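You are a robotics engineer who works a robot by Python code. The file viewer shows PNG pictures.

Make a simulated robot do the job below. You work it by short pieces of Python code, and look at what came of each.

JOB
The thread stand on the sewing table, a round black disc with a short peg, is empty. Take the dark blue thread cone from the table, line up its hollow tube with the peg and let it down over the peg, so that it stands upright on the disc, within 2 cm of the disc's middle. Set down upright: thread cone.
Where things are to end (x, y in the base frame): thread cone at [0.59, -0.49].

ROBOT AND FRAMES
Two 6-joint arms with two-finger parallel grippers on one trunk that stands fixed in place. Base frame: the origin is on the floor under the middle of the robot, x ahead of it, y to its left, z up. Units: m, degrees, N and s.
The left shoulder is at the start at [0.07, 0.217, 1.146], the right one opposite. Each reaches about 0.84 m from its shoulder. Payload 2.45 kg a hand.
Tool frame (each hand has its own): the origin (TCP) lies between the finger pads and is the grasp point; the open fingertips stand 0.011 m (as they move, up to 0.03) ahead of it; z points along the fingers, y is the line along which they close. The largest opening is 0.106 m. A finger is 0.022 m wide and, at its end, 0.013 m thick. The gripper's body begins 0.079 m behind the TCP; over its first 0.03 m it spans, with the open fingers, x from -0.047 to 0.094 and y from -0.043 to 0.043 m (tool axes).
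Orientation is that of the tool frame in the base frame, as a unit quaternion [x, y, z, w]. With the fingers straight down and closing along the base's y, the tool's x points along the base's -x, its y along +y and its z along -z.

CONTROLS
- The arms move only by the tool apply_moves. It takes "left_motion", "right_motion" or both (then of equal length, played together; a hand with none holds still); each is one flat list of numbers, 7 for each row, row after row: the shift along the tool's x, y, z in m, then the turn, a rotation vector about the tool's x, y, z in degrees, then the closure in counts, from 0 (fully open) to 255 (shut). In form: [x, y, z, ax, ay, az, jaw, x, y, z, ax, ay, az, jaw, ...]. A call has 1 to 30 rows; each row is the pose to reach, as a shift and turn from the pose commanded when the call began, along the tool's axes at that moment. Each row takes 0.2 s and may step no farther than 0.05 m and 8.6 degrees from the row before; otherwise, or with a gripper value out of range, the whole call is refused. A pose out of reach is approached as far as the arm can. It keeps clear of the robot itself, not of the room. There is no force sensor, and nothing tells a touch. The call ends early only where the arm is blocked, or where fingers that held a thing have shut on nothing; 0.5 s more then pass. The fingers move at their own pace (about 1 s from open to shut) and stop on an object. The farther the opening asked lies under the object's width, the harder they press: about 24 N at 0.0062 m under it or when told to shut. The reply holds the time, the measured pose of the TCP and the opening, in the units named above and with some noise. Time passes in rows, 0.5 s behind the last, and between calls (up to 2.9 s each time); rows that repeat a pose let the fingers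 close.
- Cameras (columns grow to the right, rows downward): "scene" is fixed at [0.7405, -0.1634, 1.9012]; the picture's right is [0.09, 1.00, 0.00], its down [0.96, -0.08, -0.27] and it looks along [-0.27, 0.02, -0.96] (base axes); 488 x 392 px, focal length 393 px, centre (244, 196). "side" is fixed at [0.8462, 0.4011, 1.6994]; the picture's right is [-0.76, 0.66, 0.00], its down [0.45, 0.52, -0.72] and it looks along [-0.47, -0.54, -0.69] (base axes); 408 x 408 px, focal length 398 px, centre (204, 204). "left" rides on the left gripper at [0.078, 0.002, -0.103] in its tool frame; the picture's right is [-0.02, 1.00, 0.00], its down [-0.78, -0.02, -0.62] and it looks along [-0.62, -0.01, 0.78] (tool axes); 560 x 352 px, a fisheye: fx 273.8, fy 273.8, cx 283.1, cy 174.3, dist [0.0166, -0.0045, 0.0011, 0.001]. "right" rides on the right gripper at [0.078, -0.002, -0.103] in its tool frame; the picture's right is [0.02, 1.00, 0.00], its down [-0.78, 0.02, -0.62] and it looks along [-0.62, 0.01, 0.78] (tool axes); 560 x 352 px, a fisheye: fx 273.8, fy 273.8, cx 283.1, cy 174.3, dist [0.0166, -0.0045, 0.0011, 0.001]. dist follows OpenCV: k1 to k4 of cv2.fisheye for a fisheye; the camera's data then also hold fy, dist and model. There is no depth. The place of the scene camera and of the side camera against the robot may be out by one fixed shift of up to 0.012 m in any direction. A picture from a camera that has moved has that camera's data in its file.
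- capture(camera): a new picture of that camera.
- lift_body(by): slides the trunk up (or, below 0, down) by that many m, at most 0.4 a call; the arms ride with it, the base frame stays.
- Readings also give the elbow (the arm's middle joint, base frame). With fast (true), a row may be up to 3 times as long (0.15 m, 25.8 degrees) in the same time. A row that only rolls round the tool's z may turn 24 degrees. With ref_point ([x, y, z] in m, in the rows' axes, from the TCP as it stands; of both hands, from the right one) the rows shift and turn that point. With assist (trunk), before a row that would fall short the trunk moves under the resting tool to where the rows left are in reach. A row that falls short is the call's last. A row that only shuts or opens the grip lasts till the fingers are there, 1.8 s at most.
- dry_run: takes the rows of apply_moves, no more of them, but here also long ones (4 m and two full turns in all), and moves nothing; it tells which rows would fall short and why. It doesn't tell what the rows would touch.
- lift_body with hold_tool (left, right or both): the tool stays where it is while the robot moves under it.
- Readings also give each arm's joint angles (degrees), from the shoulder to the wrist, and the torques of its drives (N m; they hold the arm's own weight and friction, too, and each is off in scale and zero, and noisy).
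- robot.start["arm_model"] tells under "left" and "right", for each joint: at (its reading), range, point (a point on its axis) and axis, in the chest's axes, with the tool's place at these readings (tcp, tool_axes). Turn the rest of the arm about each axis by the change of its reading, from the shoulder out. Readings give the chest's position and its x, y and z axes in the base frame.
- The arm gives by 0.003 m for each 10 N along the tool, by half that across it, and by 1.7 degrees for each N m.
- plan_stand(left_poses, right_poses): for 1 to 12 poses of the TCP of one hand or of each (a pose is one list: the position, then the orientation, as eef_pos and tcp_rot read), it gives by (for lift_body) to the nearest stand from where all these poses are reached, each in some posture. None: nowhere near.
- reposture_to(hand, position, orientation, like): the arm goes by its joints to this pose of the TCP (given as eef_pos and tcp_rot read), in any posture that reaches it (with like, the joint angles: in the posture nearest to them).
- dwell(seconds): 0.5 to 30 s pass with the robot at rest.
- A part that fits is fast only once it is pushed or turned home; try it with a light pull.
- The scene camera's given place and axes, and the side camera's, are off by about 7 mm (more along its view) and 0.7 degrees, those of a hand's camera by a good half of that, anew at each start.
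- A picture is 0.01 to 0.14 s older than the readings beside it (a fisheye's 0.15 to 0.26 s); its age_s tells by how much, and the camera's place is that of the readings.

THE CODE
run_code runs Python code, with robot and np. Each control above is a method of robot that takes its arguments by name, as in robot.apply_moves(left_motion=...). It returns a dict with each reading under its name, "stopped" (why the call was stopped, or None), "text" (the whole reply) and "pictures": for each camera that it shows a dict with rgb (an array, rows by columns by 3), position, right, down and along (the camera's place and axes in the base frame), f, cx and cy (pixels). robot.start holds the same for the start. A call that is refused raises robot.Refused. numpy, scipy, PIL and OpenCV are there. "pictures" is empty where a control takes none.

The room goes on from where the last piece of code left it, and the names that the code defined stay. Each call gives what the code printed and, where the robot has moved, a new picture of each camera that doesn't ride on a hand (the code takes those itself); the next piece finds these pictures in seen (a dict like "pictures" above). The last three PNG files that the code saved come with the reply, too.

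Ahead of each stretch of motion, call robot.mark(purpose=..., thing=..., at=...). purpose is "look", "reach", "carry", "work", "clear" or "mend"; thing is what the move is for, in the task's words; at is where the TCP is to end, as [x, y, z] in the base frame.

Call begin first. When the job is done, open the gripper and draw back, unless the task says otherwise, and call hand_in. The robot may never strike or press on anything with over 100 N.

Request:
begin()

```text
The code runs in /workdir/runs/start0.
t: 0.0
left_eef_pos: [0.4021, 0.3365, 1.048]
left_tcp_rot: [0.0, 1.0, 0.0, -0.001]
left_finger_gap: 0.106
left_joint angles: [-0.7, 135.7, 0.0, 117.9, 131.8, -69.7, 20.4]
left_joint torques: [8.12, 6.99, -1.09, -4.46, 0.0, -0.13, -0.03]
left_elbow: [0.1023, 0.4233, 1.3595]
right_eef_pos: [0.326, -0.4976, 1.2104]
right_tcp_rot: [0.001, 1.0, 0.0, -0.001]
right_finger_gap: 0.106
right_joint angles: [26.5, 116.4, 0.0, 92.5, 117.5, -115.4, 2.5]
right_joint torques: [4.99, 11.9, -0.41, -2.48, 0.02, -0.02, -0.02]
right_elbow: [0.0398, -0.4795, 1.278]
trunk travel left (down, up): [-0.619, 0.321]
chest position: [0.0021, 0.0003, 1.1454]
chest axes: [[1.0, -0.0004, -0.0017], [0.0004, 1.0, 0.0005], [0.0017, -0.0005, 1.0]]
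at 0 s; pictures: scene, side
```

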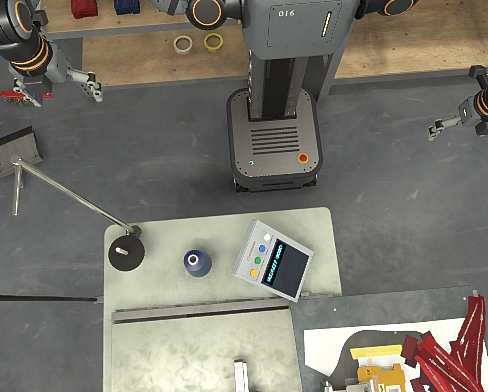

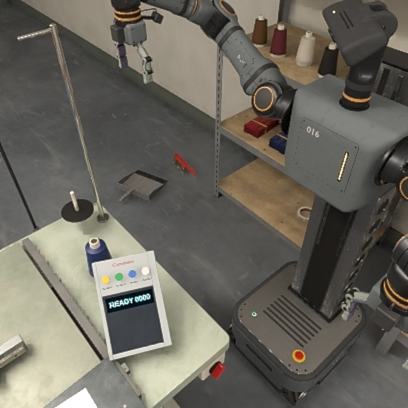

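```python
from PIL import Image
import cv2
print(robot.start.keys())
print(robot.start['arm_model'])
P=robot.start['pictures']
for k,v in P.items():
    print(k,{a:b for a,b in v.items() if a!='rgb'})
def crop(p,box,s,name):
    im=Image.fromarray(np.array(p['rgb'],dtype=np.uint8)).crop(box)
    im=im.resize((im.width*s,im.height*s),Image.BICUBIC); im.save(name)
crop(P['scene'],(90,200,240,310),7,'a.png')
crop(P['side'],(40,170,150,290),8,'b.png')
r=robot.capture(camera='right')
print(r['text'])
print({a:b for a,b in r['pictures']['right'].items() if a!='rgb'})
R0=r['pictures']['right']
crop(R0,(0,0,560,352),2,'c.png')
```

```text
dict_keys(['stopped', 'text', 't', 'left_eef_pos', 'left_tcp_rot', 'left_finger_gap', 'left_joint angles', 'left_joint torques', 'left_elbow', 'right_eef_pos', 'right_tcp_rot', 'right_finger_gap', 'right_joint angles', 'right_joint torques', 'right_elbow', 'trunk travel left (down, up)', 'chest position', 'chest axes', 'pictures', 'arm_model'])
{'left': {'at': [-0.75, 135.68, 0.0, 117.95, 131.84, -69.66, 20.44], 'range': [[-66.0, 170.0], [-23.0, 147.0], [0.0, 0.0], [2.0, 144.0], [-164.0, 164.0], [-115.0, 55.0], [-172.0, 172.0]], 'point': [[0.068, 0.1482, 0.0005], [0.068, 0.2173, 0.0004], [0.0687, 0.2797, 0.0643], [0.1, 0.4253, 0.2129], [0.2048, 0.4098, 0.1958], [0.3976, 0.3379, 0.1202], [0.3978, 0.3379, 0.0652]], 'axis': [[0.0, -1.0, 0.0005], [0.9999, 0.0, -0.0113], [0.0, 0.0, 0.0], [-0.0079, 0.7151, -0.699], [-0.8795, 0.3276, 0.3451], [-0.3492, -0.937, -0.0004], [-0.0025, 0.0005, 1.0]], 'slides': [False, False, False, False, False, False, False], 'tcp': [0.3982, 0.3378, -0.0968], 'tool_axes': [[-1.0, 0.0, -0.0025], [0.0, 1.0, -0.0005], [0.0025, -0.0005, -1.0]]}, 'right': {'at': [26.51, 116.43, 0.0, 92.5, 117.5, -115.37, 2.49], 'range': [[-66.0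, 170.0], [-23.0, 147.0], [0.0, 0.0], [2.0, 144.0], [-164.0, 164.0], [-115.0, 55.0], [-172.0, 172.0]], 'point': [[0.068, -0.1471, 0.0006], [0.068, -0.2161, 0.0007], [0.0502, -0.296, 0.0362], [0.0351, -0.4825, 0.1325], [0.1234, -0.5049, 0.1892], [0.3212, -0.4963, 0.2835], [0.3213, -0.4963, 0.2285]], 'axis': [[0.0, -1.0, 0.0005], [-0.8941, -0.0002, -0.448], [0.0, 0.0, 0.0], [-0.4011, 0.4455, 0.8004], [0.9019, 0.0393, 0.4301], [0.0431, -0.9991, 0.0009], [0.002, -0.0008, -1.0]], 'slides': [False, False, False, False, False, False, False], 'tcp': [0.3216, -0.4965, 0.0665], 'tool_axes': [[-1.0, 0.0004, -0.002], [0.0004, 1.0, -0.0008], [0.002, -0.0008, -1.0]]}}
scene {'position': array([ 0.7405, -0.1634,  1.9012]), 'right': array([0.0858, 0.9963, 0.    ]), 'down': array([ 0.9595, -0.0826, -0.2694]), 'along': array([-0.2684,  0.0231, -0.963 ]), 'f': 393.1, 'cx': 244.0, 'cy': 196.0, 'age_s': 0.091}
right {'position': array([ 0.248 , -0.4981,  1.3146]), 'right': array([-2.120e-02,  9.998e-01, -8.000e-04]), 'down': array([0.7839, 0.0171, 0.6206]), 'along': array([ 0.6204,  0.0125, -0.7842]), 'f': 273.8, 'cx': 283.1, 'cy': 174.3, 'fy': 273.8, 'dist': array([ 0.0166, -0.0045,  0.0011,  0.001 ]), 'model': 'fisheye', 'age_s': 0.213}
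left {'position': array([0.3238, 0.3386, 1.1511]), 'right': array([2.250e-02, 9.998e-01, 7.000e-04]), 'down': array([ 0.7838, -0.0181,  0.6208]), 'along': array([ 0.6206, -0.0134, -0.784 ]), 'f': 273.8, 'cx': 283.1, 'cy': 174.3, 'fy': 273.8, 'dist': array([ 0.0166, -0.0045,  0.0011,  0.001 ]), 'model': 'fisheye', 'age_s': 0.173}
side {'position': array([0.8462, 0.4011, 1.6994]), 'right': array([-0.7556,  0.655 ,  0.    ]), 'down': array([ 0.4548,  0.5247, -0.7196]), 'along': array([-0.4713, -0.5437, -0.6944]), 'f': 398.1, 'cx': 204.0, 'cy': 204.0, 'age_s': 0.078}
taken
{'position': array([ 0.248 , -0.4981,  1.3146]), 'right': array([-2.120e-02,  9.998e-01, -8.000e-04]), 'down': array([0.7839, 0.0171, 0.6206]), 'along': array([ 0.6204,  0.0125, -0.7842]), 'f': 273.8, 'cx': 283.1, 'cy': 174.3, 'fy': 273.8, 'dist': array([ 0.0166, -0.0045,  0.0011,  0.001 ]), 'model': 'fisheye', 'age_s': 0.213}
at 0 s; pictures: a.png, b.png, c.png
```

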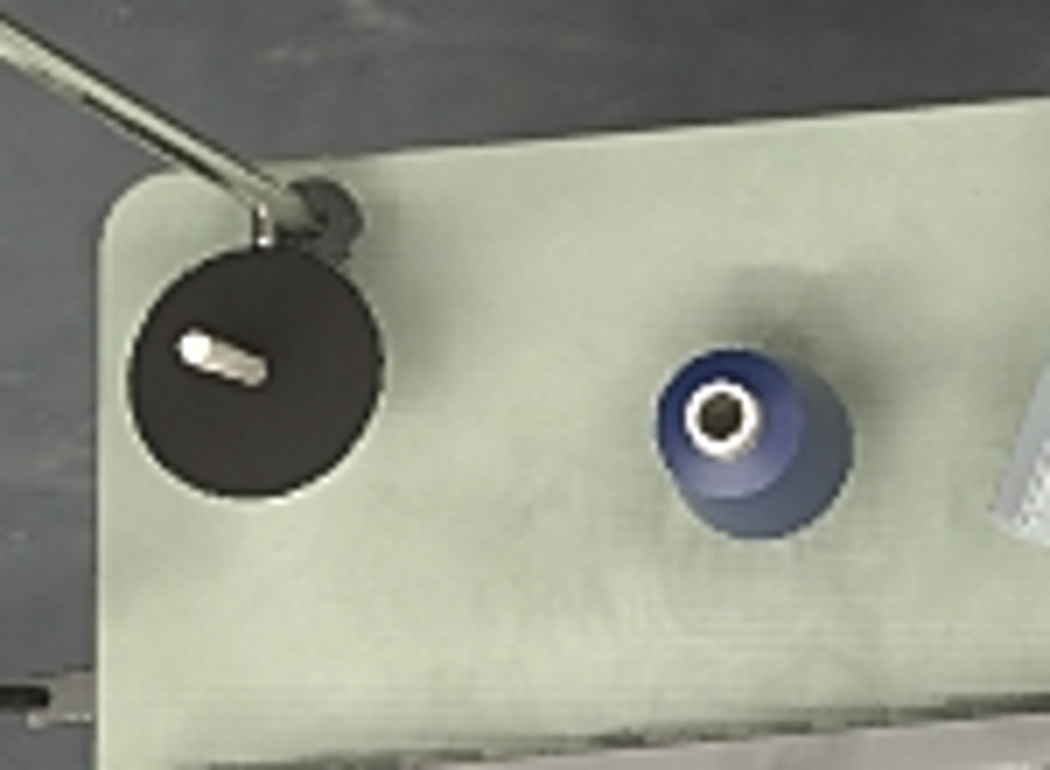

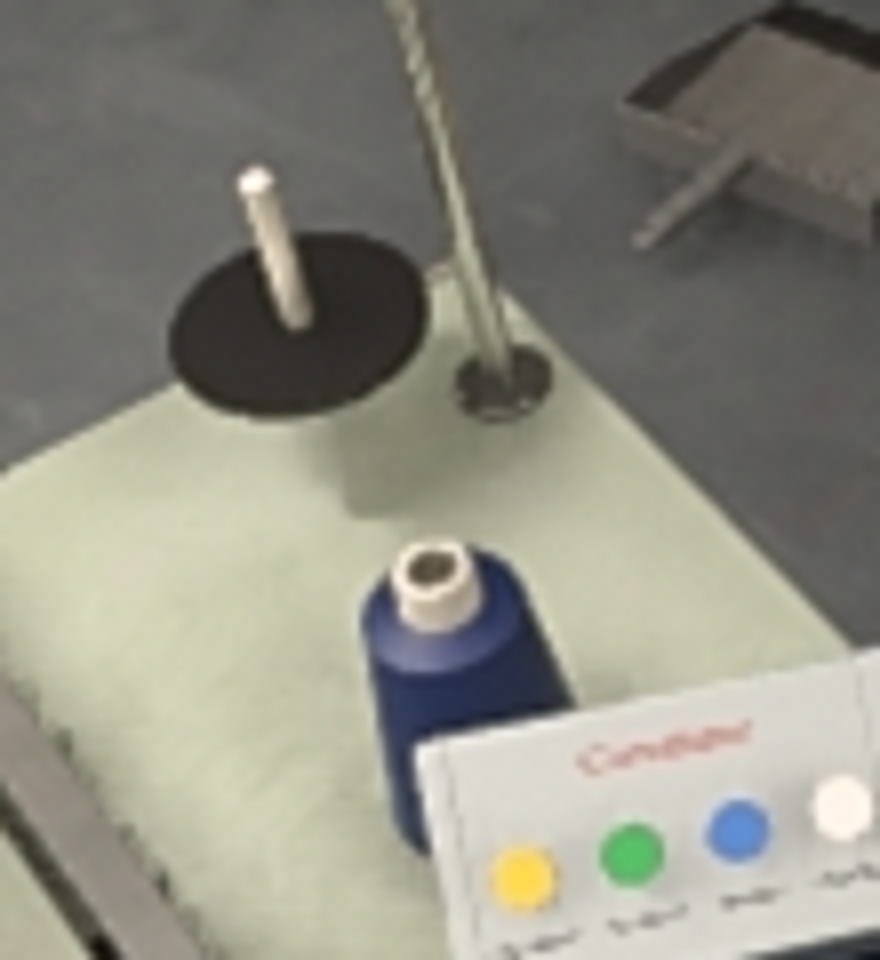

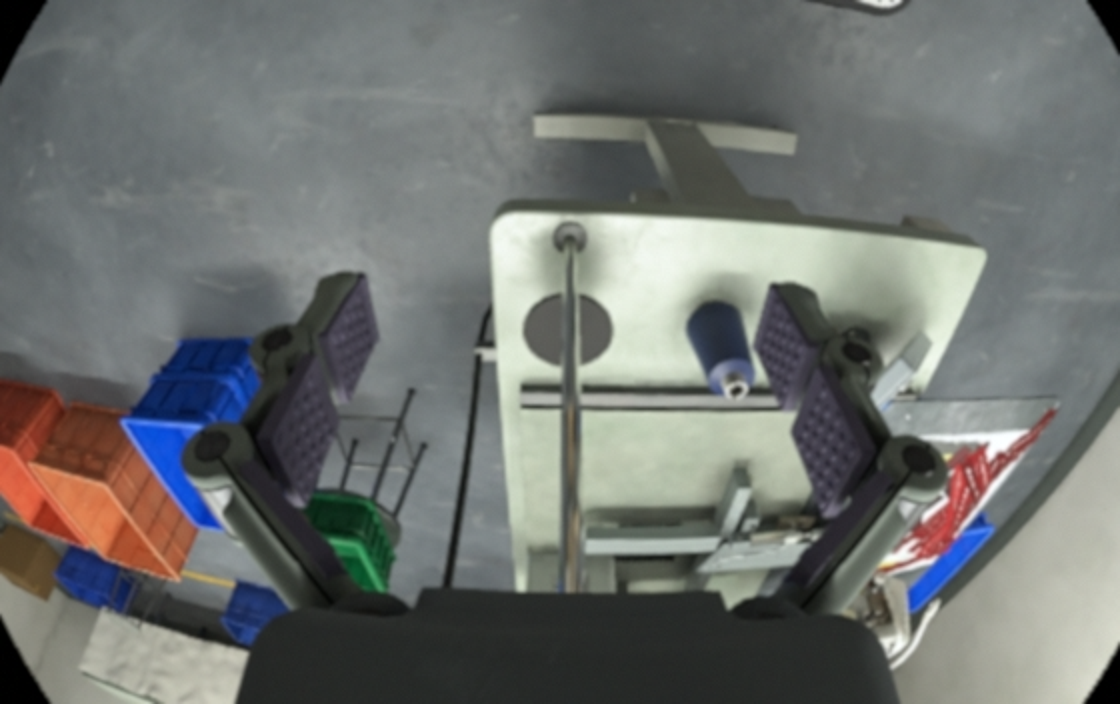

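```python
from scipy.spatial.transform import Rotation as Rot
def ray(p,u,v):
    if p.get('model')=='fisheye':
        K=np.array([[p['f'],0,p['cx']],[0,p['fy'],p['cy']],[0,0,1]])
        x,y=cv2.fisheye.undistortPoints(np.array([[[u,v]]],float),K,np.array(p['dist']))[0,0]
    else:
        x=(u-p['cx'])/p['f'];y=(v-p['cy'])/p['f']
    d=np.array(p['along'])+x*np.array(p['right'])+y*np.array(p['down'])
    return np.array(p['position']),d/np.linalg.norm(d)
def proj(p,X):
    X=np.atleast_2d(X)-p['position']
    c=np.stack([X@p['right'],X@p['down'],X@p['along']],1)
    if p.get('model')=='fisheye':
        r=np.hypot(c[:,0],c[:,1]);th=np.arctan2(r,c[:,2]);k=p['dist']
        td=th*(1+k[0]*th**2+k[1]*th**4+k[2]*th**6+k[3]*th**8)
        return np.stack([p['cx']+p['f']*td*c[:,0]/r,p['cy']+p['fy']*td*c[:,1]/r],1)
    return np.stack([p['cx']+p['f']*c[:,0]/c[:,2],p['cy']+p['f']*c[:,1]/c[:,2]],1)
def tri(*rs):
    A=np.zeros((3,3));b=np.zeros(3)
    for o,d in rs:
        M=np.eye(3)-np.outer(d,d);A+=M;b+=M@o
    X=np.linalg.solve(A,b)
    return X.round(4),[round(float(np.linalg.norm(np.cross(X-o,d))),4) for o,d in rs]
def onz(r,z):
    o,d=r;return (o+d*(z-o[2])/d[2]).round(4)
S=P['scene'];D=P['side']
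sc=lambda x,y:ray(S,90+x/7-.5,200+y/7-.5)
sd=lambda x,y:ray(D,40+x/8-.5,170+y/8-.5)
rh=lambda x,y:ray(R0,x/2-.5,y/2-.5)
print('cone top',tri(sc(720,417),sd(432,568)),tri(sc(720,417),sd(432,568),rh(736,388)))
print('peg top',tri(sc(196,347),sd(255,181)))
print('peg base',tri(sc(254,371),sd(298,320)),tri(sc(256,370),sd(298,324),rh(568,329)))
print('rod base',tri(sc(322,220),sd(503,381),rh(570,237)))
print('rod top',tri(ray(S,17,161),ray(D,52,27)))
print('rod tip',tri(ray(S,15,214),ray(D,18,38)))
print('table corner',tri(ray(S,328,208),ray(D,230,340),rh(985,250)))
crop(P['scene'],(0,130,160,310),6,'a.png')
crop(P['side'],(0,0,200,250),4,'b.png')
crop(R0,(240,90,420,230),6,'c.png')
```

```text
cone top (array([ 0.6223, -0.2802,  0.9342]), [0.0026, 0.0026]) (array([ 0.6184, -0.3001,  0.904 ]), [0.0169, 0.0056, 0.0134])
peg top (array([ 0.5864, -0.4552,  0.9581]), [0.003, 0.003])
peg base (array([ 0.5862, -0.4549,  0.8906]), [0.0034, 0.0034]) (array([ 0.5798, -0.4791,  0.8593]), [0.0161, 0.0055, 0.0116])
rod base (array([ 0.51  , -0.4756,  0.785 ]), [0.0189, 0.005, 0.0146])
rod top (array([ 0.5203, -0.4634,  1.3845]), [0.0017, 0.0017])
rod tip (array([ 0.5956, -0.4631,  1.3805]), [0.0016, 0.0016])
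table corner (array([0.4902, 0.0897, 0.7708]), [0.0189, 0.007, 0.0172])
at 0 s; pictures: a.png, b.png, c.png
```

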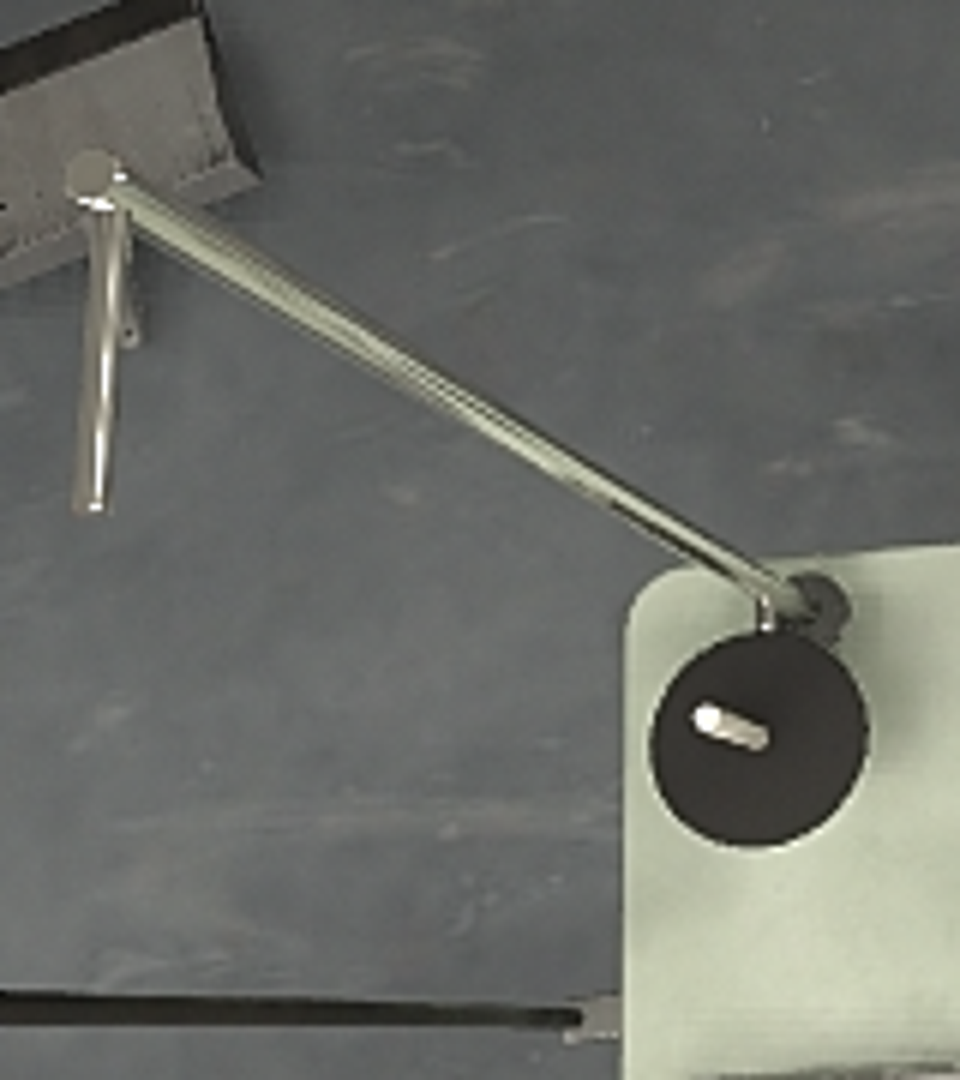

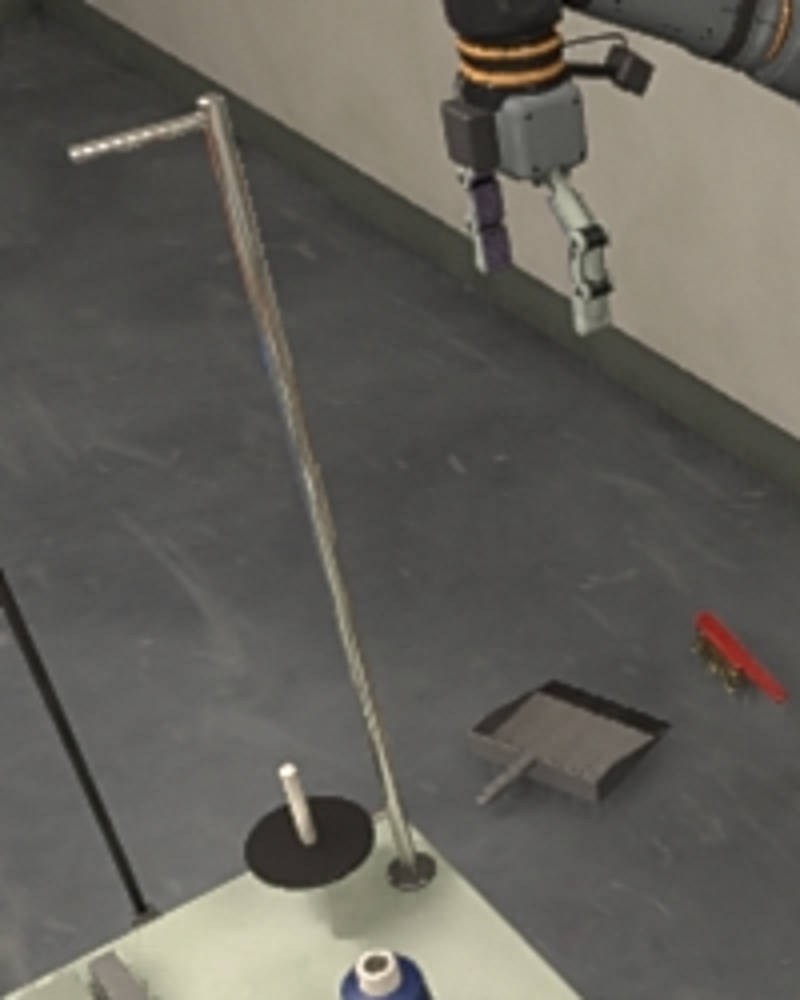

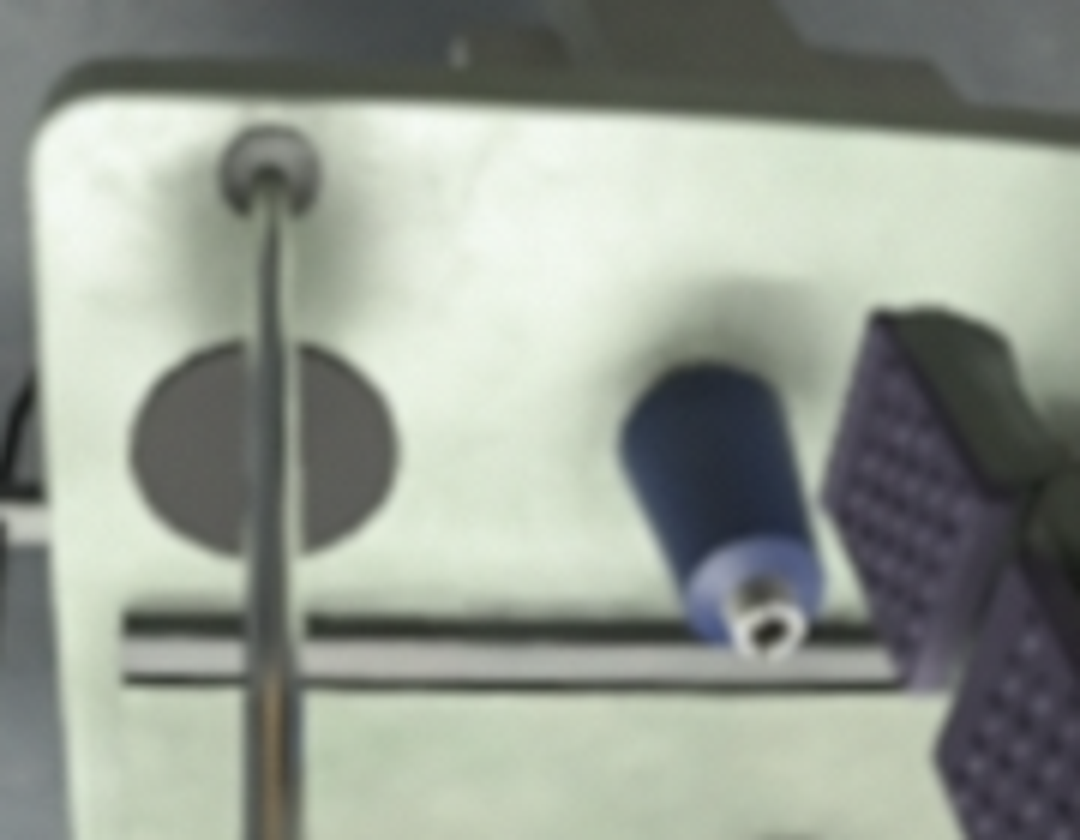

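```python
def cap(cam,n=4):
    ims=[]
    for i in range(n):
        r=robot.capture(camera=cam);p=r['pictures'][cam];ims.append(p)
    q=dict(ims[-1]);q['rgb']=np.mean([np.array(p['rgb'],float) for p in ims],0)
    for k in ('position','right','down','along'):
        q[k]=np.mean([p[k] for p in ims],0)
    q['sd']=np.std([p['position'] for p in ims],0)
    return q
S=cap('scene',8);D=cap('side',8);R0=cap('right',8);L0=cap('left',8)
print(R0['sd'],R0['position'],r.keys())
crop(L0,(0,0,560,352),2,'c.png')
crop(S,(0,0,488,392),3,'a.png')
crop(D,(0,0,408,408),3,'b.png')
```

```text
[0.00000000e+00 0.00000000e+00 2.22044605e-16] [ 0.248  -0.4981  1.3146] dict_keys(['stopped', 'text', 'taken', 'pictures'])
at 0 s; pictures: c.png, a.png, b.png
```

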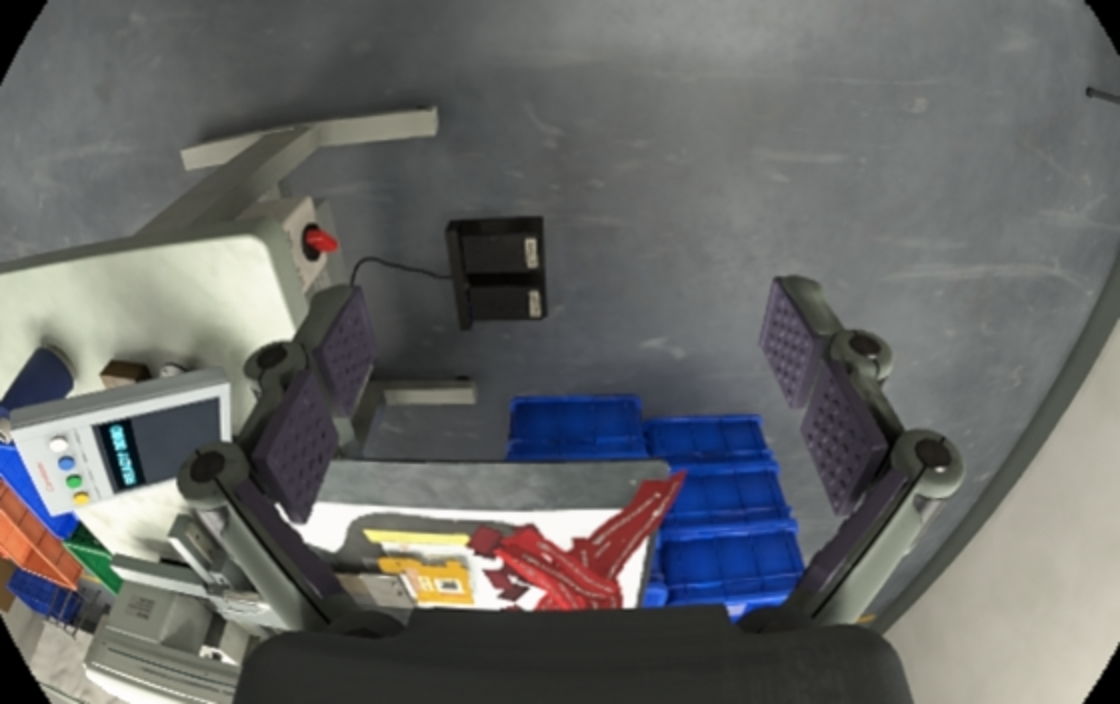

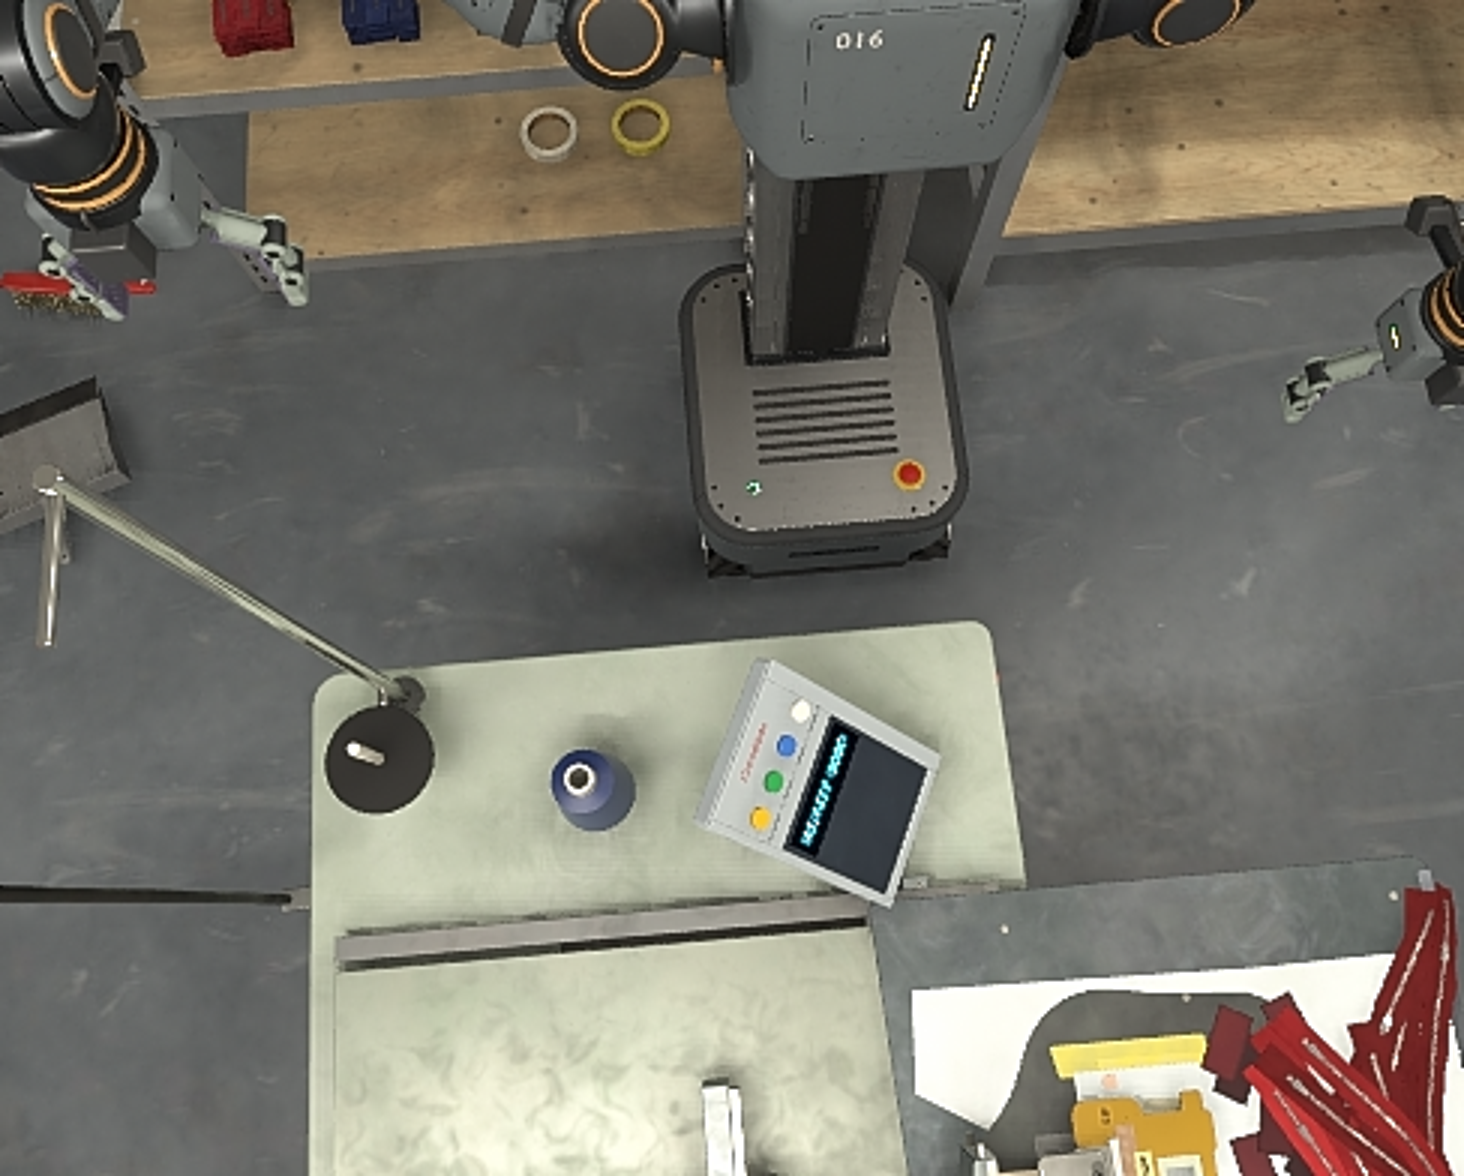

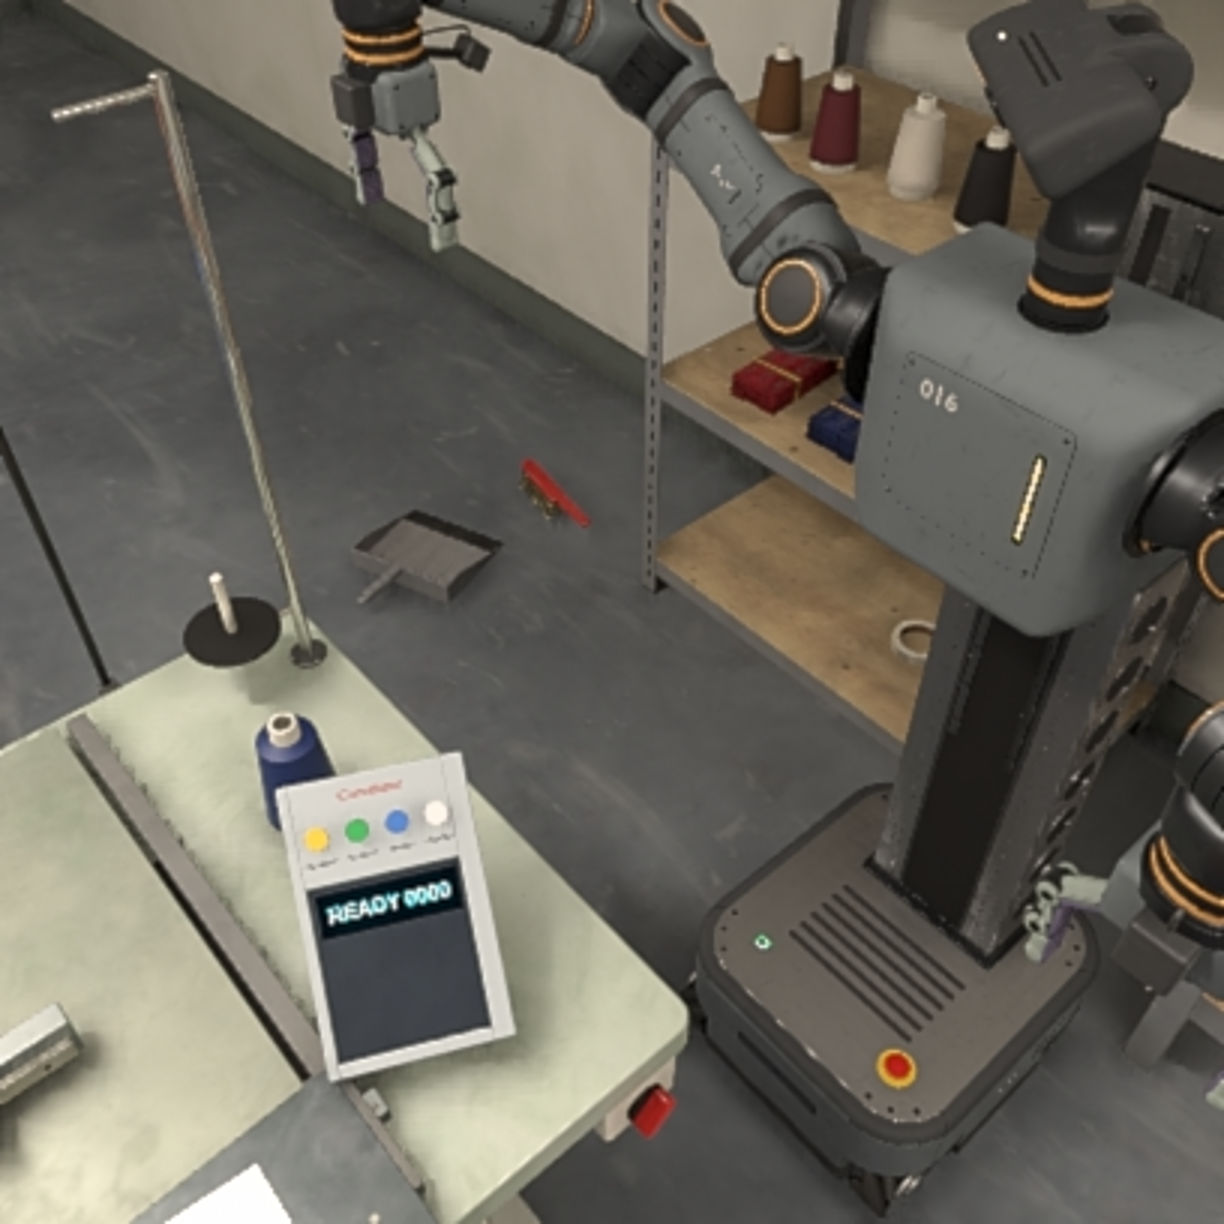

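```python
from scipy.optimize import least_squares
def adj(p,e):
    q=dict(p);A=np.stack([p['right'],p['down'],p['along']],1)
    U,_,Vt=np.linalg.svd(A);A=U@Vt
    q['position']=np.array(p['position'])+A@e[:3]
    B=A@Rot.from_rotvec(e[3:6]).as_matrix()
    q['right'],q['down'],q['along']=B.T
    return q
t3=lambda x,y:(x/3-.5,y/3-.5);t2=lambda x,y:(x/2-.5,y/2-.5)
s7=lambda x,y:(90+x/7-.5,200+y/7-.5);d8=lambda x,y:(40+x/8-.5,170+y/8-.5);r6=lambda x,y:(240+x/6-.5,90+y/6-.5)
obs={'white':{'S':t3(801,711),'D':t3(436,812),'L':t2(60,443)},
'blue':{'S':t3(786,745),'D':t3(397,821),'L':t2(66,463)},
'green':{'S':t3(773,782),'D':t3(357,830),'L':t2(73,482)},
'yellow':{'S':t3(760,819),'D':t3(316,839),'L':t2(81,499)},
'red':{'S':t3(909,474),'D':t3(897,1066)},'led':{'S':t3(753,488),'D':t3(762,941)},
'ptn':{'S':t3(769,660),'D':t3(460,753)},'ptf':{'S':t3(704,829),'D':t3(277,792)},
'pbn':{'S':t3(939,756),'D':t3(515,1032),'L':t2(229,383)},'pbf':{'S':t3(890,906),'D':t3(330,1080)},
'rodtop':{'S':t3(46,478),'D':t3(157,76)},'rodtip':{'S':t3(45,643),'D':t3(54,115)},
'cone':{'S':s7(720,417),'D':d8(432,568),'R':r6(768,628)},
'pegtop':{'S':s7(196,347),'D':d8(255,181)},
'disc':{'S':s7(256,370),'D':d8(298,324),'R':r6(265,452)},
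'rodbase':{'S':s7(320,219),'D':d8(503,380),'R':r6(270,176)},
'ftipR':{'S':t3(296,297),'D':t3(443,244)},'ftipL':{'S':t3(1290,410),'D':t3(1040,950)}}
cams={'S':S,'D':D,'L':L0,'R':R0};names=list(obs)
X0=np.array([tri(*[ray(cams[c],*uv) for c,uv in obs[n].items()])[0] for n in names])
def res(x):
    e=x[:24].reshape(4,6);sh=x[24:27];X=dict(zip(names,x[27:].reshape(-1,3)))
    C={c:adj(cams[c],e[i]) for i,c in enumerate('SDLR')}
    for c in 'SD':C[c]['position']=C[c]['position']+sh
    o=[sh/.006]
    for i in range(4):
        s=1 if i<2 else .55
        o.append(e[i]/(s*np.array([.005,.005,.008,.008,.008,.008])))
    for n in names:
        for c,uv in obs[n].items():o.append((proj(C[c],X[n])[0]-uv)/.5)
    o.append((X['disc'][:2]-[.59,-.49])/.003)
    o.append((X['disc'][:2]-X['pegtop'][:2])/.0005);o.append((X['rodtop'][:2]-X['rodbase'][:2])/.001)
    o.append((X['ftipR']-[.326,-.4976+.059,1.2104-.011])/.003);o.append((X['ftipL']-[.4021,.3365-.059,1.048-.011])/.003)
    return np.concatenate(o)
so=least_squares(res,np.r_[np.zeros(27),X0.ravel()],x_scale=.01)
print(so.cost);e=so.x[:24].reshape(4,6);print(e.round(4),so.x[24:27].round(4))
X=dict(zip(names,so.x[27:].reshape(-1,3)))
for n in names:print(n,X[n].round(4))
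C={c:adj(cams[c],e[i]) for i,c in enumerate('SDLR')}
for c in 'SD':C[c]['position']=C[c]['position']+so.x[24:27]
print(robot.start['text'])
crop(D,(240,5,350,90),9,'a.png')
crop(S,(0,0,120,120),8,'b.png')
crop(D,(95,0,185,95),10,'c.png')
```

```text
12.354237503721764
[[-0.0019  0.0005  0.0029 -0.0101 -0.0178  0.0008]
 [-0.0018 -0.0006 -0.0001 -0.0074 -0.0024  0.0023]
 [ 0.0001 -0.001  -0.0004  0.0022  0.0005 -0.0002]
 [ 0.0003  0.0003 -0.0032 -0.0002  0.0009  0.0002]] [ 0.0016 -0.0049 -0.0011]
white [ 0.5898 -0.1193  0.9335]
blue [ 0.6171 -0.1336  0.934 ]
green [ 0.6454 -0.1469  0.9347]
yellow [ 0.6739 -0.16    0.9348]
red [0.1379 0.1139 0.2338]
led [ 0.1398 -0.1205  0.235 ]
ptn [ 0.5491 -0.1417  0.9543]
ptf [ 0.6788 -0.2047  0.9529]
pbn [0.6226 0.0104 0.8118]
pbf [ 0.7514 -0.0506  0.8115]
rodtop [ 0.5183 -0.4887  1.3756]
rodtip [ 0.5973 -0.4878  1.3685]
cone [ 0.6257 -0.3094  0.9011]
pegtop [ 0.5886 -0.4899  0.926 ]
disc [ 0.5886 -0.4899  0.8535]
rodbase [ 0.5182 -0.4884  0.777 ]
ftipR [ 0.3275 -0.4388  1.199 ]
ftipL [0.4034 0.2782 1.0369]
t: 0.0
left_eef_pos: [0.4021, 0.3365, 1.048]
left_tcp_rot: [0.0, 1.0, 0.0, -0.001]
left_finger_gap: 0.106
left_joint angles: [-0.7, 135.7, 0.0, 117.9, 131.8, -69.7, 20.4]
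left_joint torques: [8.12, 6.99, -1.09, -4.46, 0.0, -0.13, -0.03]
left_elbow: [0.1023, 0.4233, 1.3595]
right_eef_pos: [0.326, -0.4976, 1.2104]
right_tcp_rot: [0.001, 1.0, 0.0, -0.001]
right_finger_gap: 0.106
right_joint angles: [26.5, 116.4, 0.0, 92.5, 117.5, -115.4, 2.5]
right_joint torques: [4.99, 11.9, -0.41, -2.48, 0.02, -0.02, -0.02]
right_elbow: [0.0398, -0.4795, 1.278]
trunk travel left (down, up): [-0.619, 0.321]
chest position: [0.0021, 0.0003, 1.1454]
chest axes: [[1.0, -0.0004, -0.0017], [0.0004, 1.0, 0.0005], [0.0017, -0.0005, 1.0]]
at 0 s; pictures: a.png, b.png, c.png
```

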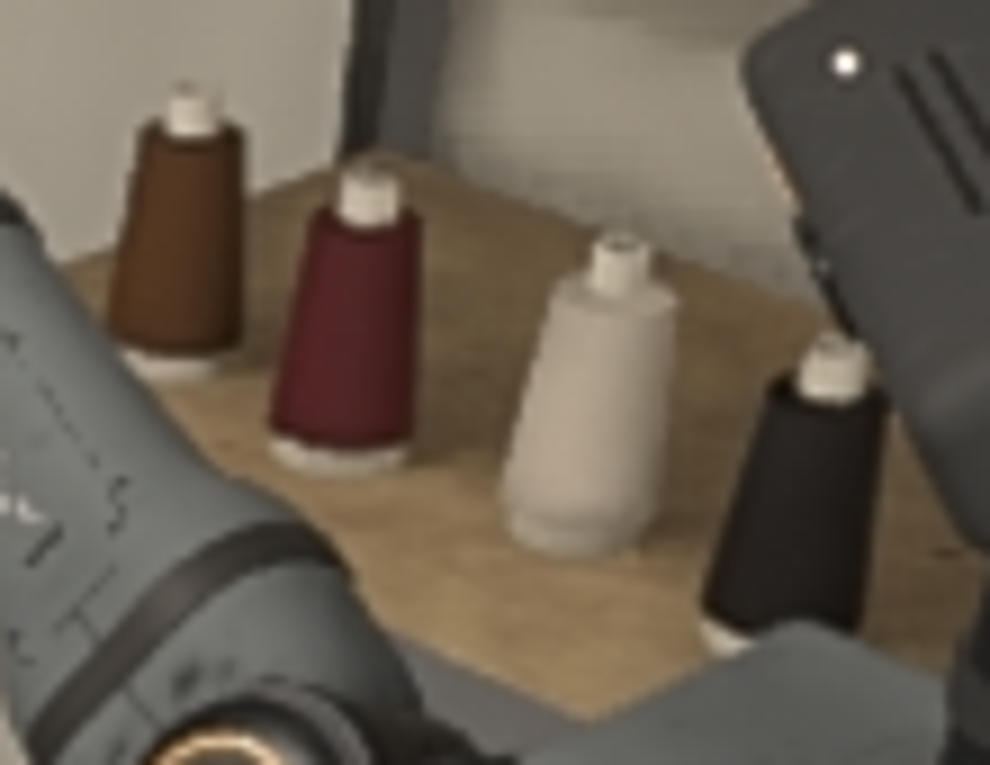

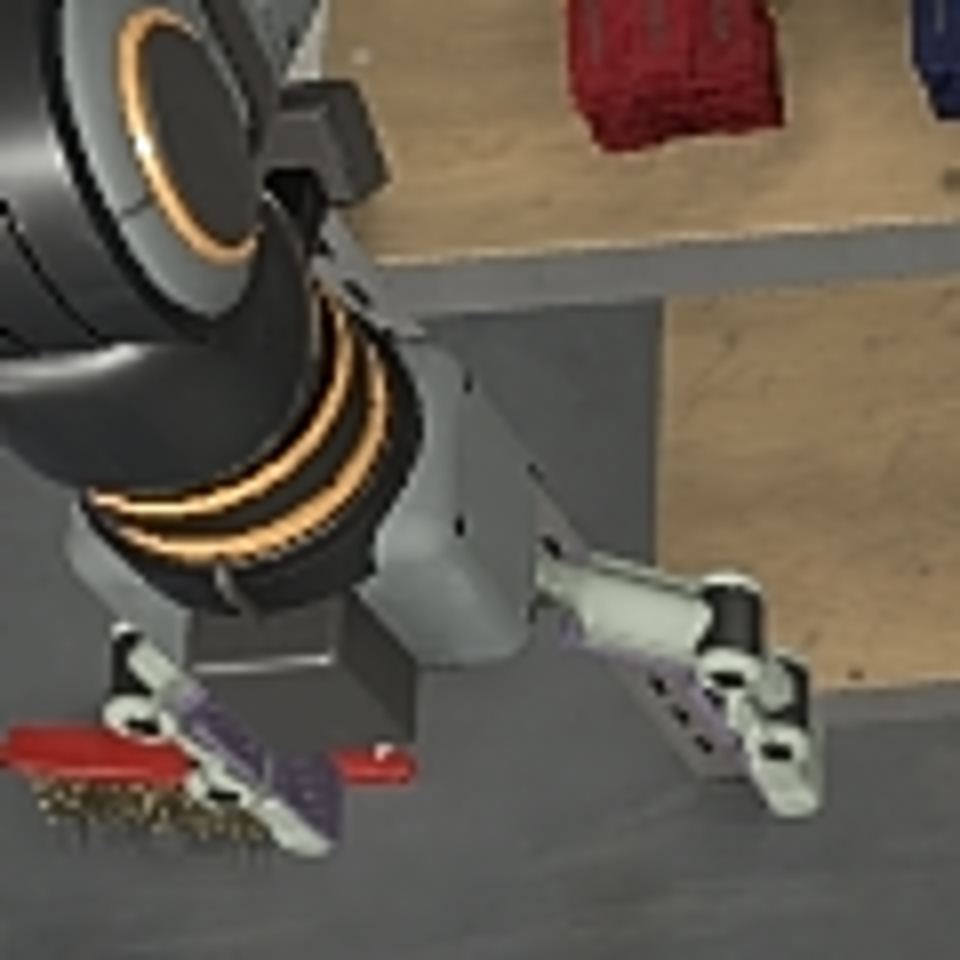

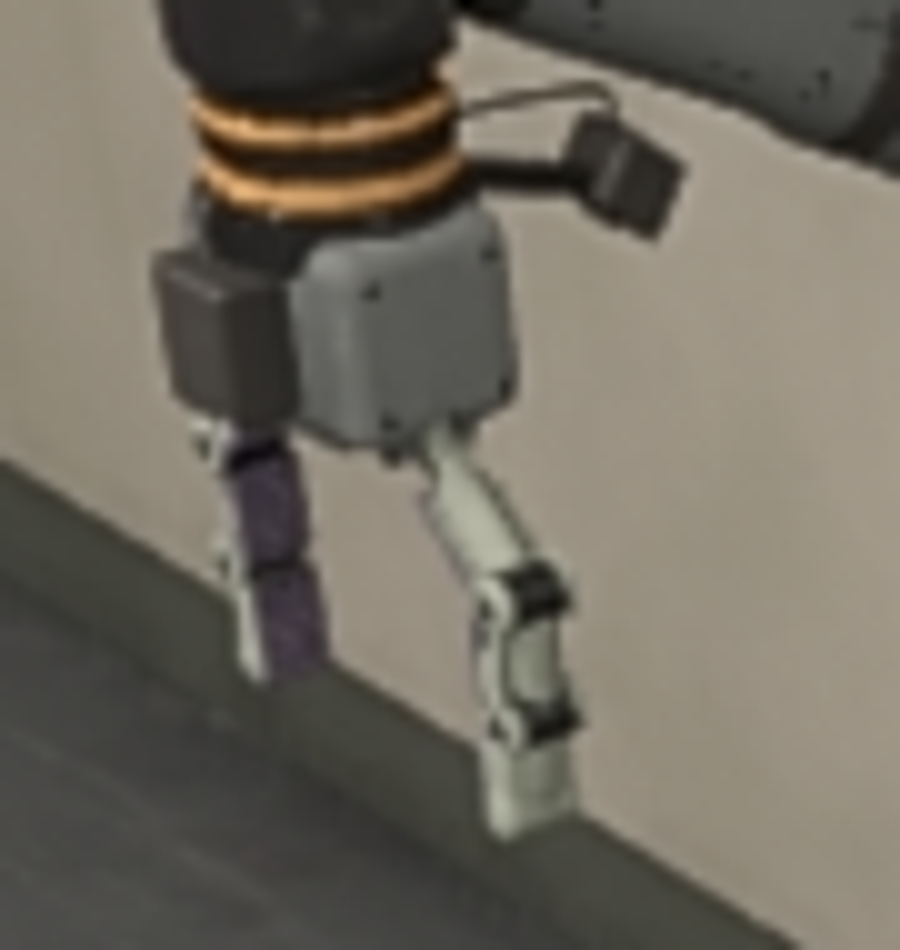

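```python
Rt0=Rot.from_quat(robot.start['right_tcp_rot']).as_matrix();pt0=np.array(robot.start['right_eef_pos'])
def tool_on_x(uv,xp=.011):
    o,d=ray(R0,*uv);o=Rt0.T@(o-pt0);d=Rt0.T@d
    return (o+d*(xp-o[0])/d[0]).round(4)
for nm,uv in dict(k1=(210,450),k1o=(183,455),k2=(918,460),k2o=(947,470),j1=(278,340),j1o=(250,350),j2=(856,350),j2o=(882,360),tip1=(363,274),tip2=(773,285),padend1=(320,340),padend2=(815,350)).items():print(nm,tool_on_x(t2(*uv)))
AM=robot.start['arm_model']['right']
ap=np.array(AM['point']);aa=np.array(AM['axis']);a0=np.array(AM['at']);rg=np.array(AM['range'])
def fk(q,chest):
    R=np.eye(3);t=np.zeros(3);pts=[]
    for i in range(7):
        pts.append(R@ap[i]+t)
        if i==2:continue
        Ri=Rot.from_rotvec(aa[i]/np.linalg.norm(aa[i])*np.radians(q[i]-a0[i])).as_matrix()
        t=t+R@(ap[i]-Ri@ap[i]);R=R@Ri
    return R@np.array(AM['tcp'])+t+chest,R@np.array(AM['tool_axes']).T,np.array(pts)+chest
idx=[0,1,3,4,5,6]
def ik(p,R,chest,q0):
    def f(x):
        q=np.zeros(7);q[idx]=x;a,b,_=fk(q,chest)
        return np.r_[a-p,.3*Rot.from_matrix(R.T@b).as_rotvec()]
    s=least_squares(f,np.array(q0)[idx],x_scale=50,method='lm')
    q=np.zeros(7);q[idx]=s.x
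    return q,np.linalg.norm(s.fun)
def ori(az,pitch):
    a,p=np.radians([az,pitch]);z=np.array([np.cos(a)*np.cos(p),np.sin(a)*np.cos(p),-np.sin(p)])
    y=np.array([-np.sin(a),np.cos(a),0]);return np.stack([np.cross(y,z),y,z],1)   # camera below / behind
def oriU(az,pitch):
    return ori(az,pitch)@np.diag([-1,-1,1.])   # camera on top
ch0=np.array(robot.start['chest position'])
rod=np.array([.518,-.4885])
def segd(a,b,c):
    a=a[:2];b=b[:2];t=np.clip((c-a)@(b-a)/((b-a)@(b-a)+1e-12),0,1);return np.linalg.norm(a+t*(b-a)-c)
np.set_printoptions(suppress=True,linewidth=160)
for dz in (0,.15,-.15):
  for az in (-45,-60,-75,-90):
    for pit in (0,30,50):
        out=[]
        for p in ([.626,-.309,.87],[.589,-.49,1.04],[.589,-.49,.955]):
            ch=ch0+[0,0,dz]
            q,er=ik(np.array(p),ori(az,pit),ch,[30,60,0,80,90,-60,0])
            pts=fk(q,ch)[2]
            out.append(f"{q[idx].round(0)} e{er:.3f} elb{pts[3].round(2)} d{segd(pts[3],pts[5],rod):.3f}")
        print(dz,az,pit,' | '.join([out[0],out[2]]))
```

```text
k1 [ 0.011  -0.063  -0.0502]
k1o [ 0.011  -0.0684 -0.0521]
k2 [ 0.011   0.0648 -0.0499]
k2o [ 0.011   0.0705 -0.0528]
j1 [ 0.011  -0.0621 -0.018 ]
j1o [ 0.011  -0.0677 -0.0216]
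j2 [ 0.011   0.0648 -0.0177]
j2o [ 0.011   0.0702 -0.021 ]
tip1 [ 0.011  -0.0502  0.0094]
tip2 [0.011  0.0524 0.0081]
padend1 [ 0.011  -0.0517 -0.0177]
padend2 [ 0.011   0.0541 -0.018 ]
0 -45 0 [ 10. -10.  87. -94. -46.  81.] e0.000 elb[ 0.15 -0.16  0.86] d0.336 | [  4.  29. 104. -47. -54.  70.] e0.000 elb[ 0.12 -0.36  0.89] d0.173
0 -45 30 [ 17.  -8.  97. -48. -69.  43.] e0.000 elb[ 0.19 -0.18  0.87] d0.313 | [ 16.  37. 106.  -6. -80.  48.] e0.000 elb[ 0.17 -0.39  0.93] d0.145
0 -45 50 [ 28.  -1.  93. -28. -90.  37.] e0.000 elb[ 0.24 -0.21  0.9 ] d0.278 | [ 29.  37.  97.  10. -96.  39.] e0.000 elb[ 0.21 -0.4   0.96] d0.101
0 -60 0 [  19.  -13.   73. -101.  -64.   87.] e0.000 elb[ 0.2  -0.15  0.88] d0.366 | [ 14.  17.  96. -63. -63.  69.] e0.000 elb[ 0.17 -0.3   0.88] d0.190
0 -60 30 [ 25. -11.  85. -62. -77.  57.] e0.000 elb[ 0.22 -0.16  0.89] d0.342 | [ 24.  24.  99. -25. -88.  49.] e0.000 elb[ 0.21 -0.34  0.91] d0.163
0 -60 50 [ 33.  -4.  84. -38. -94.  51.] e0.000 elb[ 0.26 -0.19  0.91] d0.300 | [  35.   29.   91.   -6. -102.   46.] e0.000 elb[ 0.24 -0.36  0.95] d0.119
0 -75 0 [  33.  -13.   52. -101.  -83.   94.] e0.000 elb[ 0.25 -0.15  0.92] d0.376 | [ 24.  10.  83. -76. -74.  73.] e0.000 elb[ 0.22 -0.27  0.89] d0.209
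0 -75 30 [ 34. -12.  70. -68. -88.  72.] e0.000 elb[ 0.26 -0.16  0.92] d0.354 | [ 33.  16.  88. -41. -93.  56.] e0.000 elb[ 0.25 -0.3   0.92] d0.181
0 -75 50 [ 40.  -6.  73. -44. -99.  65.] e0.000 elb[ 0.28 -0.19  0.94] d0.311 | [  41.   22.   83.  -19. -106.   54.] e0.000 elb[ 0.27 -0.33  0.96] d0.136
0 -90 0 [  58.  -11.   11.  -92. -100.  111.] e0.008 elb[ 0.33 -0.16  1.02] d0.364 | [ 36.   7.  65. -84. -87.  79.] e0.000 elb[ 0.27 -0.25  0.92] d0.220
0 -90 30 [ 47. -10.  49. -68. -99.  87.] e0.000 elb[ 0.31 -0.16  0.97] d0.350 | [  42.   12.   73.  -51. -100.   66.] e0.000 elb[ 0.29 -0.28  0.95] d0.192
0 -90 50 [  48.   -5.   59.  -45. -105.   81.] e0.000 elb[ 0.31 -0.19  0.97] d0.312 | [  48.   18.   72.  -28. -109.   65.] e0.000 elb[ 0.3  -0.31  0.98] d0.146
0.15 -45 0 [  18.   -7.   49. -115.  -53.  119.] e0.000 elb[ 0.19 -0.18  1.02] d0.336 | [  4.  18.  80. -78. -42.  99.] e0.000 elb[ 0.12 -0.31  1.02] d0.173
0.15 -45 30 [ 14.  -6.  74. -58. -53.  66.] e0.000 elb[ 0.17 -0.19  1.02] d0.313 | [  7.  27.  92. -20. -59.  56.] e0.000 elb[ 0.13 -0.35  1.04] d0.145
0.15 -45 50 [ 21.  -1.  76. -30. -69.  49.] e0.000 elb[ 0.2  -0.21  1.03] d0.278 | [ 17.  31.  88.   4. -76.  44.] e0.000 elb[ 0.17 -0.37  1.06] d0.101
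0.15 -60 0 [  41.   -9.   11. -110.  -75.  129.] e0.002 elb[ 0.28 -0.17  1.09] d0.359 | [ 13.  11.  71. -83. -56.  97.] e0.000 elb[ 0.16 -0.28  1.02] d0.190
0.15 -60 30 [ 23.  -8.  61. -67. -65.  81.] e0.000 elb[ 0.21 -0.17  1.04] d0.340 | [ 15.  18.  85. -34. -69.  63.] e0.000 elb[ 0.17 -0.31  1.03] d0.163
0.15 -60 50 [ 27.  -3.  66. -39. -75.  65.] e0.000 elb[ 0.23 -0.2   1.05] d0.299 | [ 23.  24.  82.  -9. -83.  54.] e0.000 elb[ 0.2  -0.34  1.06] d0.119
0.15 -75 0 [  44.  -10.   11. -100.  -84.  125.] e0.036 elb[ 0.29 -0.16  1.11] d0.367 | [ 25.   7.  54. -87. -71. 101.] e0.000 elb[ 0.22 -0.25  1.04] d0.209
0.15 -75 30 [ 38.  -9.  38. -69. -77.  98.] e0.000 elb[ 0.27 -0.17  1.08] d0.349 | [ 25.  13.  73. -45. -78.  73.] e0.000 elb[ 0.22 -0.28  1.04] d0.181
0.15 -75 50 [ 36.  -5.  52. -43. -81.  82.] e0.000 elb[ 0.27 -0.19  1.07] d0.310 | [ 30.  20.  74. -20. -88.  65.] e0.000 elb[ 0.24 -0.32  1.07] d0.137
0.15 -90 0 [ 47. -10.  11. -91. -92. 122.] e0.072 elb[ 0.3  -0.16  1.12] d0.366 | [ 51.   5.  11. -89. -85. 118.] e0.001 elb[ 0.32 -0.24  1.13] d0.222
0.15 -90 30 [ 54.  -8.  11. -64. -83. 115.] e0.020 elb[ 0.33 -0.17  1.15] d0.343 | [ 36.  10.  56. -52. -87.  85.] e0.000 elb[ 0.27 -0.27  1.08] d0.193
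0.15 -90 50 [ 50.  -4.  29. -43. -84. 100.] e0.000 elb[ 0.32 -0.19  1.13] d0.310 | [ 38.  16.  61. -27. -93.  77.] e0.000 elb[ 0.27 -0.3   1.09] d0.147
-0.15 -45 0 [ 17. -14. 105. -75. -50.  47.] e0.000 elb[ 0.18 -0.14  0.73] d0.336 | [ 18.  39. 114. -27. -69.  51.] e0.000 elb[ 0.17 -0.4   0.78] d0.173
-0.15 -45 30 [ 32.  -9. 105. -47. -85.  27.] e0.000 elb[ 0.25 -0.17  0.76] d0.313 | [ 38.  38. 107.  -1. -97.  34.] e0.000 elb[ 0.24 -0.4   0.83] d0.145
-0.15 -45 50 [  45.   -1.   96.  -30. -108.   28.] e0.000 elb[ 0.3  -0.21  0.81] d0.278 | [  53.   34.   92.    5. -112.   27.] e0.000 elb[ 0.28 -0.38  0.87] d0.101
-0.15 -60 0 [ 25. -17.  92. -93. -63.  60.] e0.000 elb[ 0.22 -0.13  0.75] d0.367 | [ 27.  21. 106. -49. -73.  46.] e0.000 elb[ 0.22 -0.32  0.76] d0.190
-0.15 -60 30 [ 38. -13.  94. -62. -90.  40.] e0.000 elb[ 0.27 -0.15  0.79] d0.342 | [  44.   24.  100.  -25. -101.   34.] e0.000 elb[ 0.28 -0.34  0.82] d0.163
-0.15 -60 50 [  49.   -5.   88.  -41. -110.   39.] e0.000 elb[ 0.31 -0.19  0.82] d0.300 | [  57.   26.   87.  -12. -115.   33.] e0.000 elb[ 0.31 -0.35  0.88] d0.119
-0.15 -75 0 [  35.  -16.   75. -101.  -80.   69.] e0.000 elb[ 0.26 -0.13  0.78] d0.382 | [ 35.  12.  93. -68. -79.  50.] e0.000 elb[ 0.26 -0.28  0.78] d0.208
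-0.15 -75 30 [ 46. -13.  79. -70. -98.  54.] e0.000 elb[ 0.3  -0.15  0.82] d0.356 | [  50.   16.   89.  -43. -103.   40.] e0.000 elb[ 0.31 -0.3   0.84] d0.181
-0.15 -75 50 [  54.   -6.   77.  -47. -113.   53.] e0.000 elb[ 0.33 -0.19  0.85] d0.311 | [  62.   21.   78.  -26. -116.   41.] e0.000 elb[ 0.33 -0.32  0.89] d0.137
-0.15 -90 0 [  49.  -14.   52. -101.  -98.   78.] e0.000 elb[ 0.31 -0.14  0.83] d0.373 | [ 45.   8.  77. -82. -88.  58.] e0.000 elb[ 0.3  -0.26  0.81] d0.219
-0.15 -90 30 [  56.  -11.   61.  -72. -108.   68.] e0.000 elb[ 0.33 -0.16  0.86] d0.352 | [  58.   12.   74.  -56. -107.   50.] e0.000 elb[ 0.33 -0.28  0.87] d0.192
-0.15 -90 50 [  61.   -6.   63.  -50. -117.   68.] e0.000 elb[ 0.34 -0.19  0.88] d0.312 | [  67.   17.   67.  -36. -118.   52.] e0.000 elb[ 0.34 -0.3   0.91] d0.149
at 0 s; pictures: none, as the robot has not moved
```

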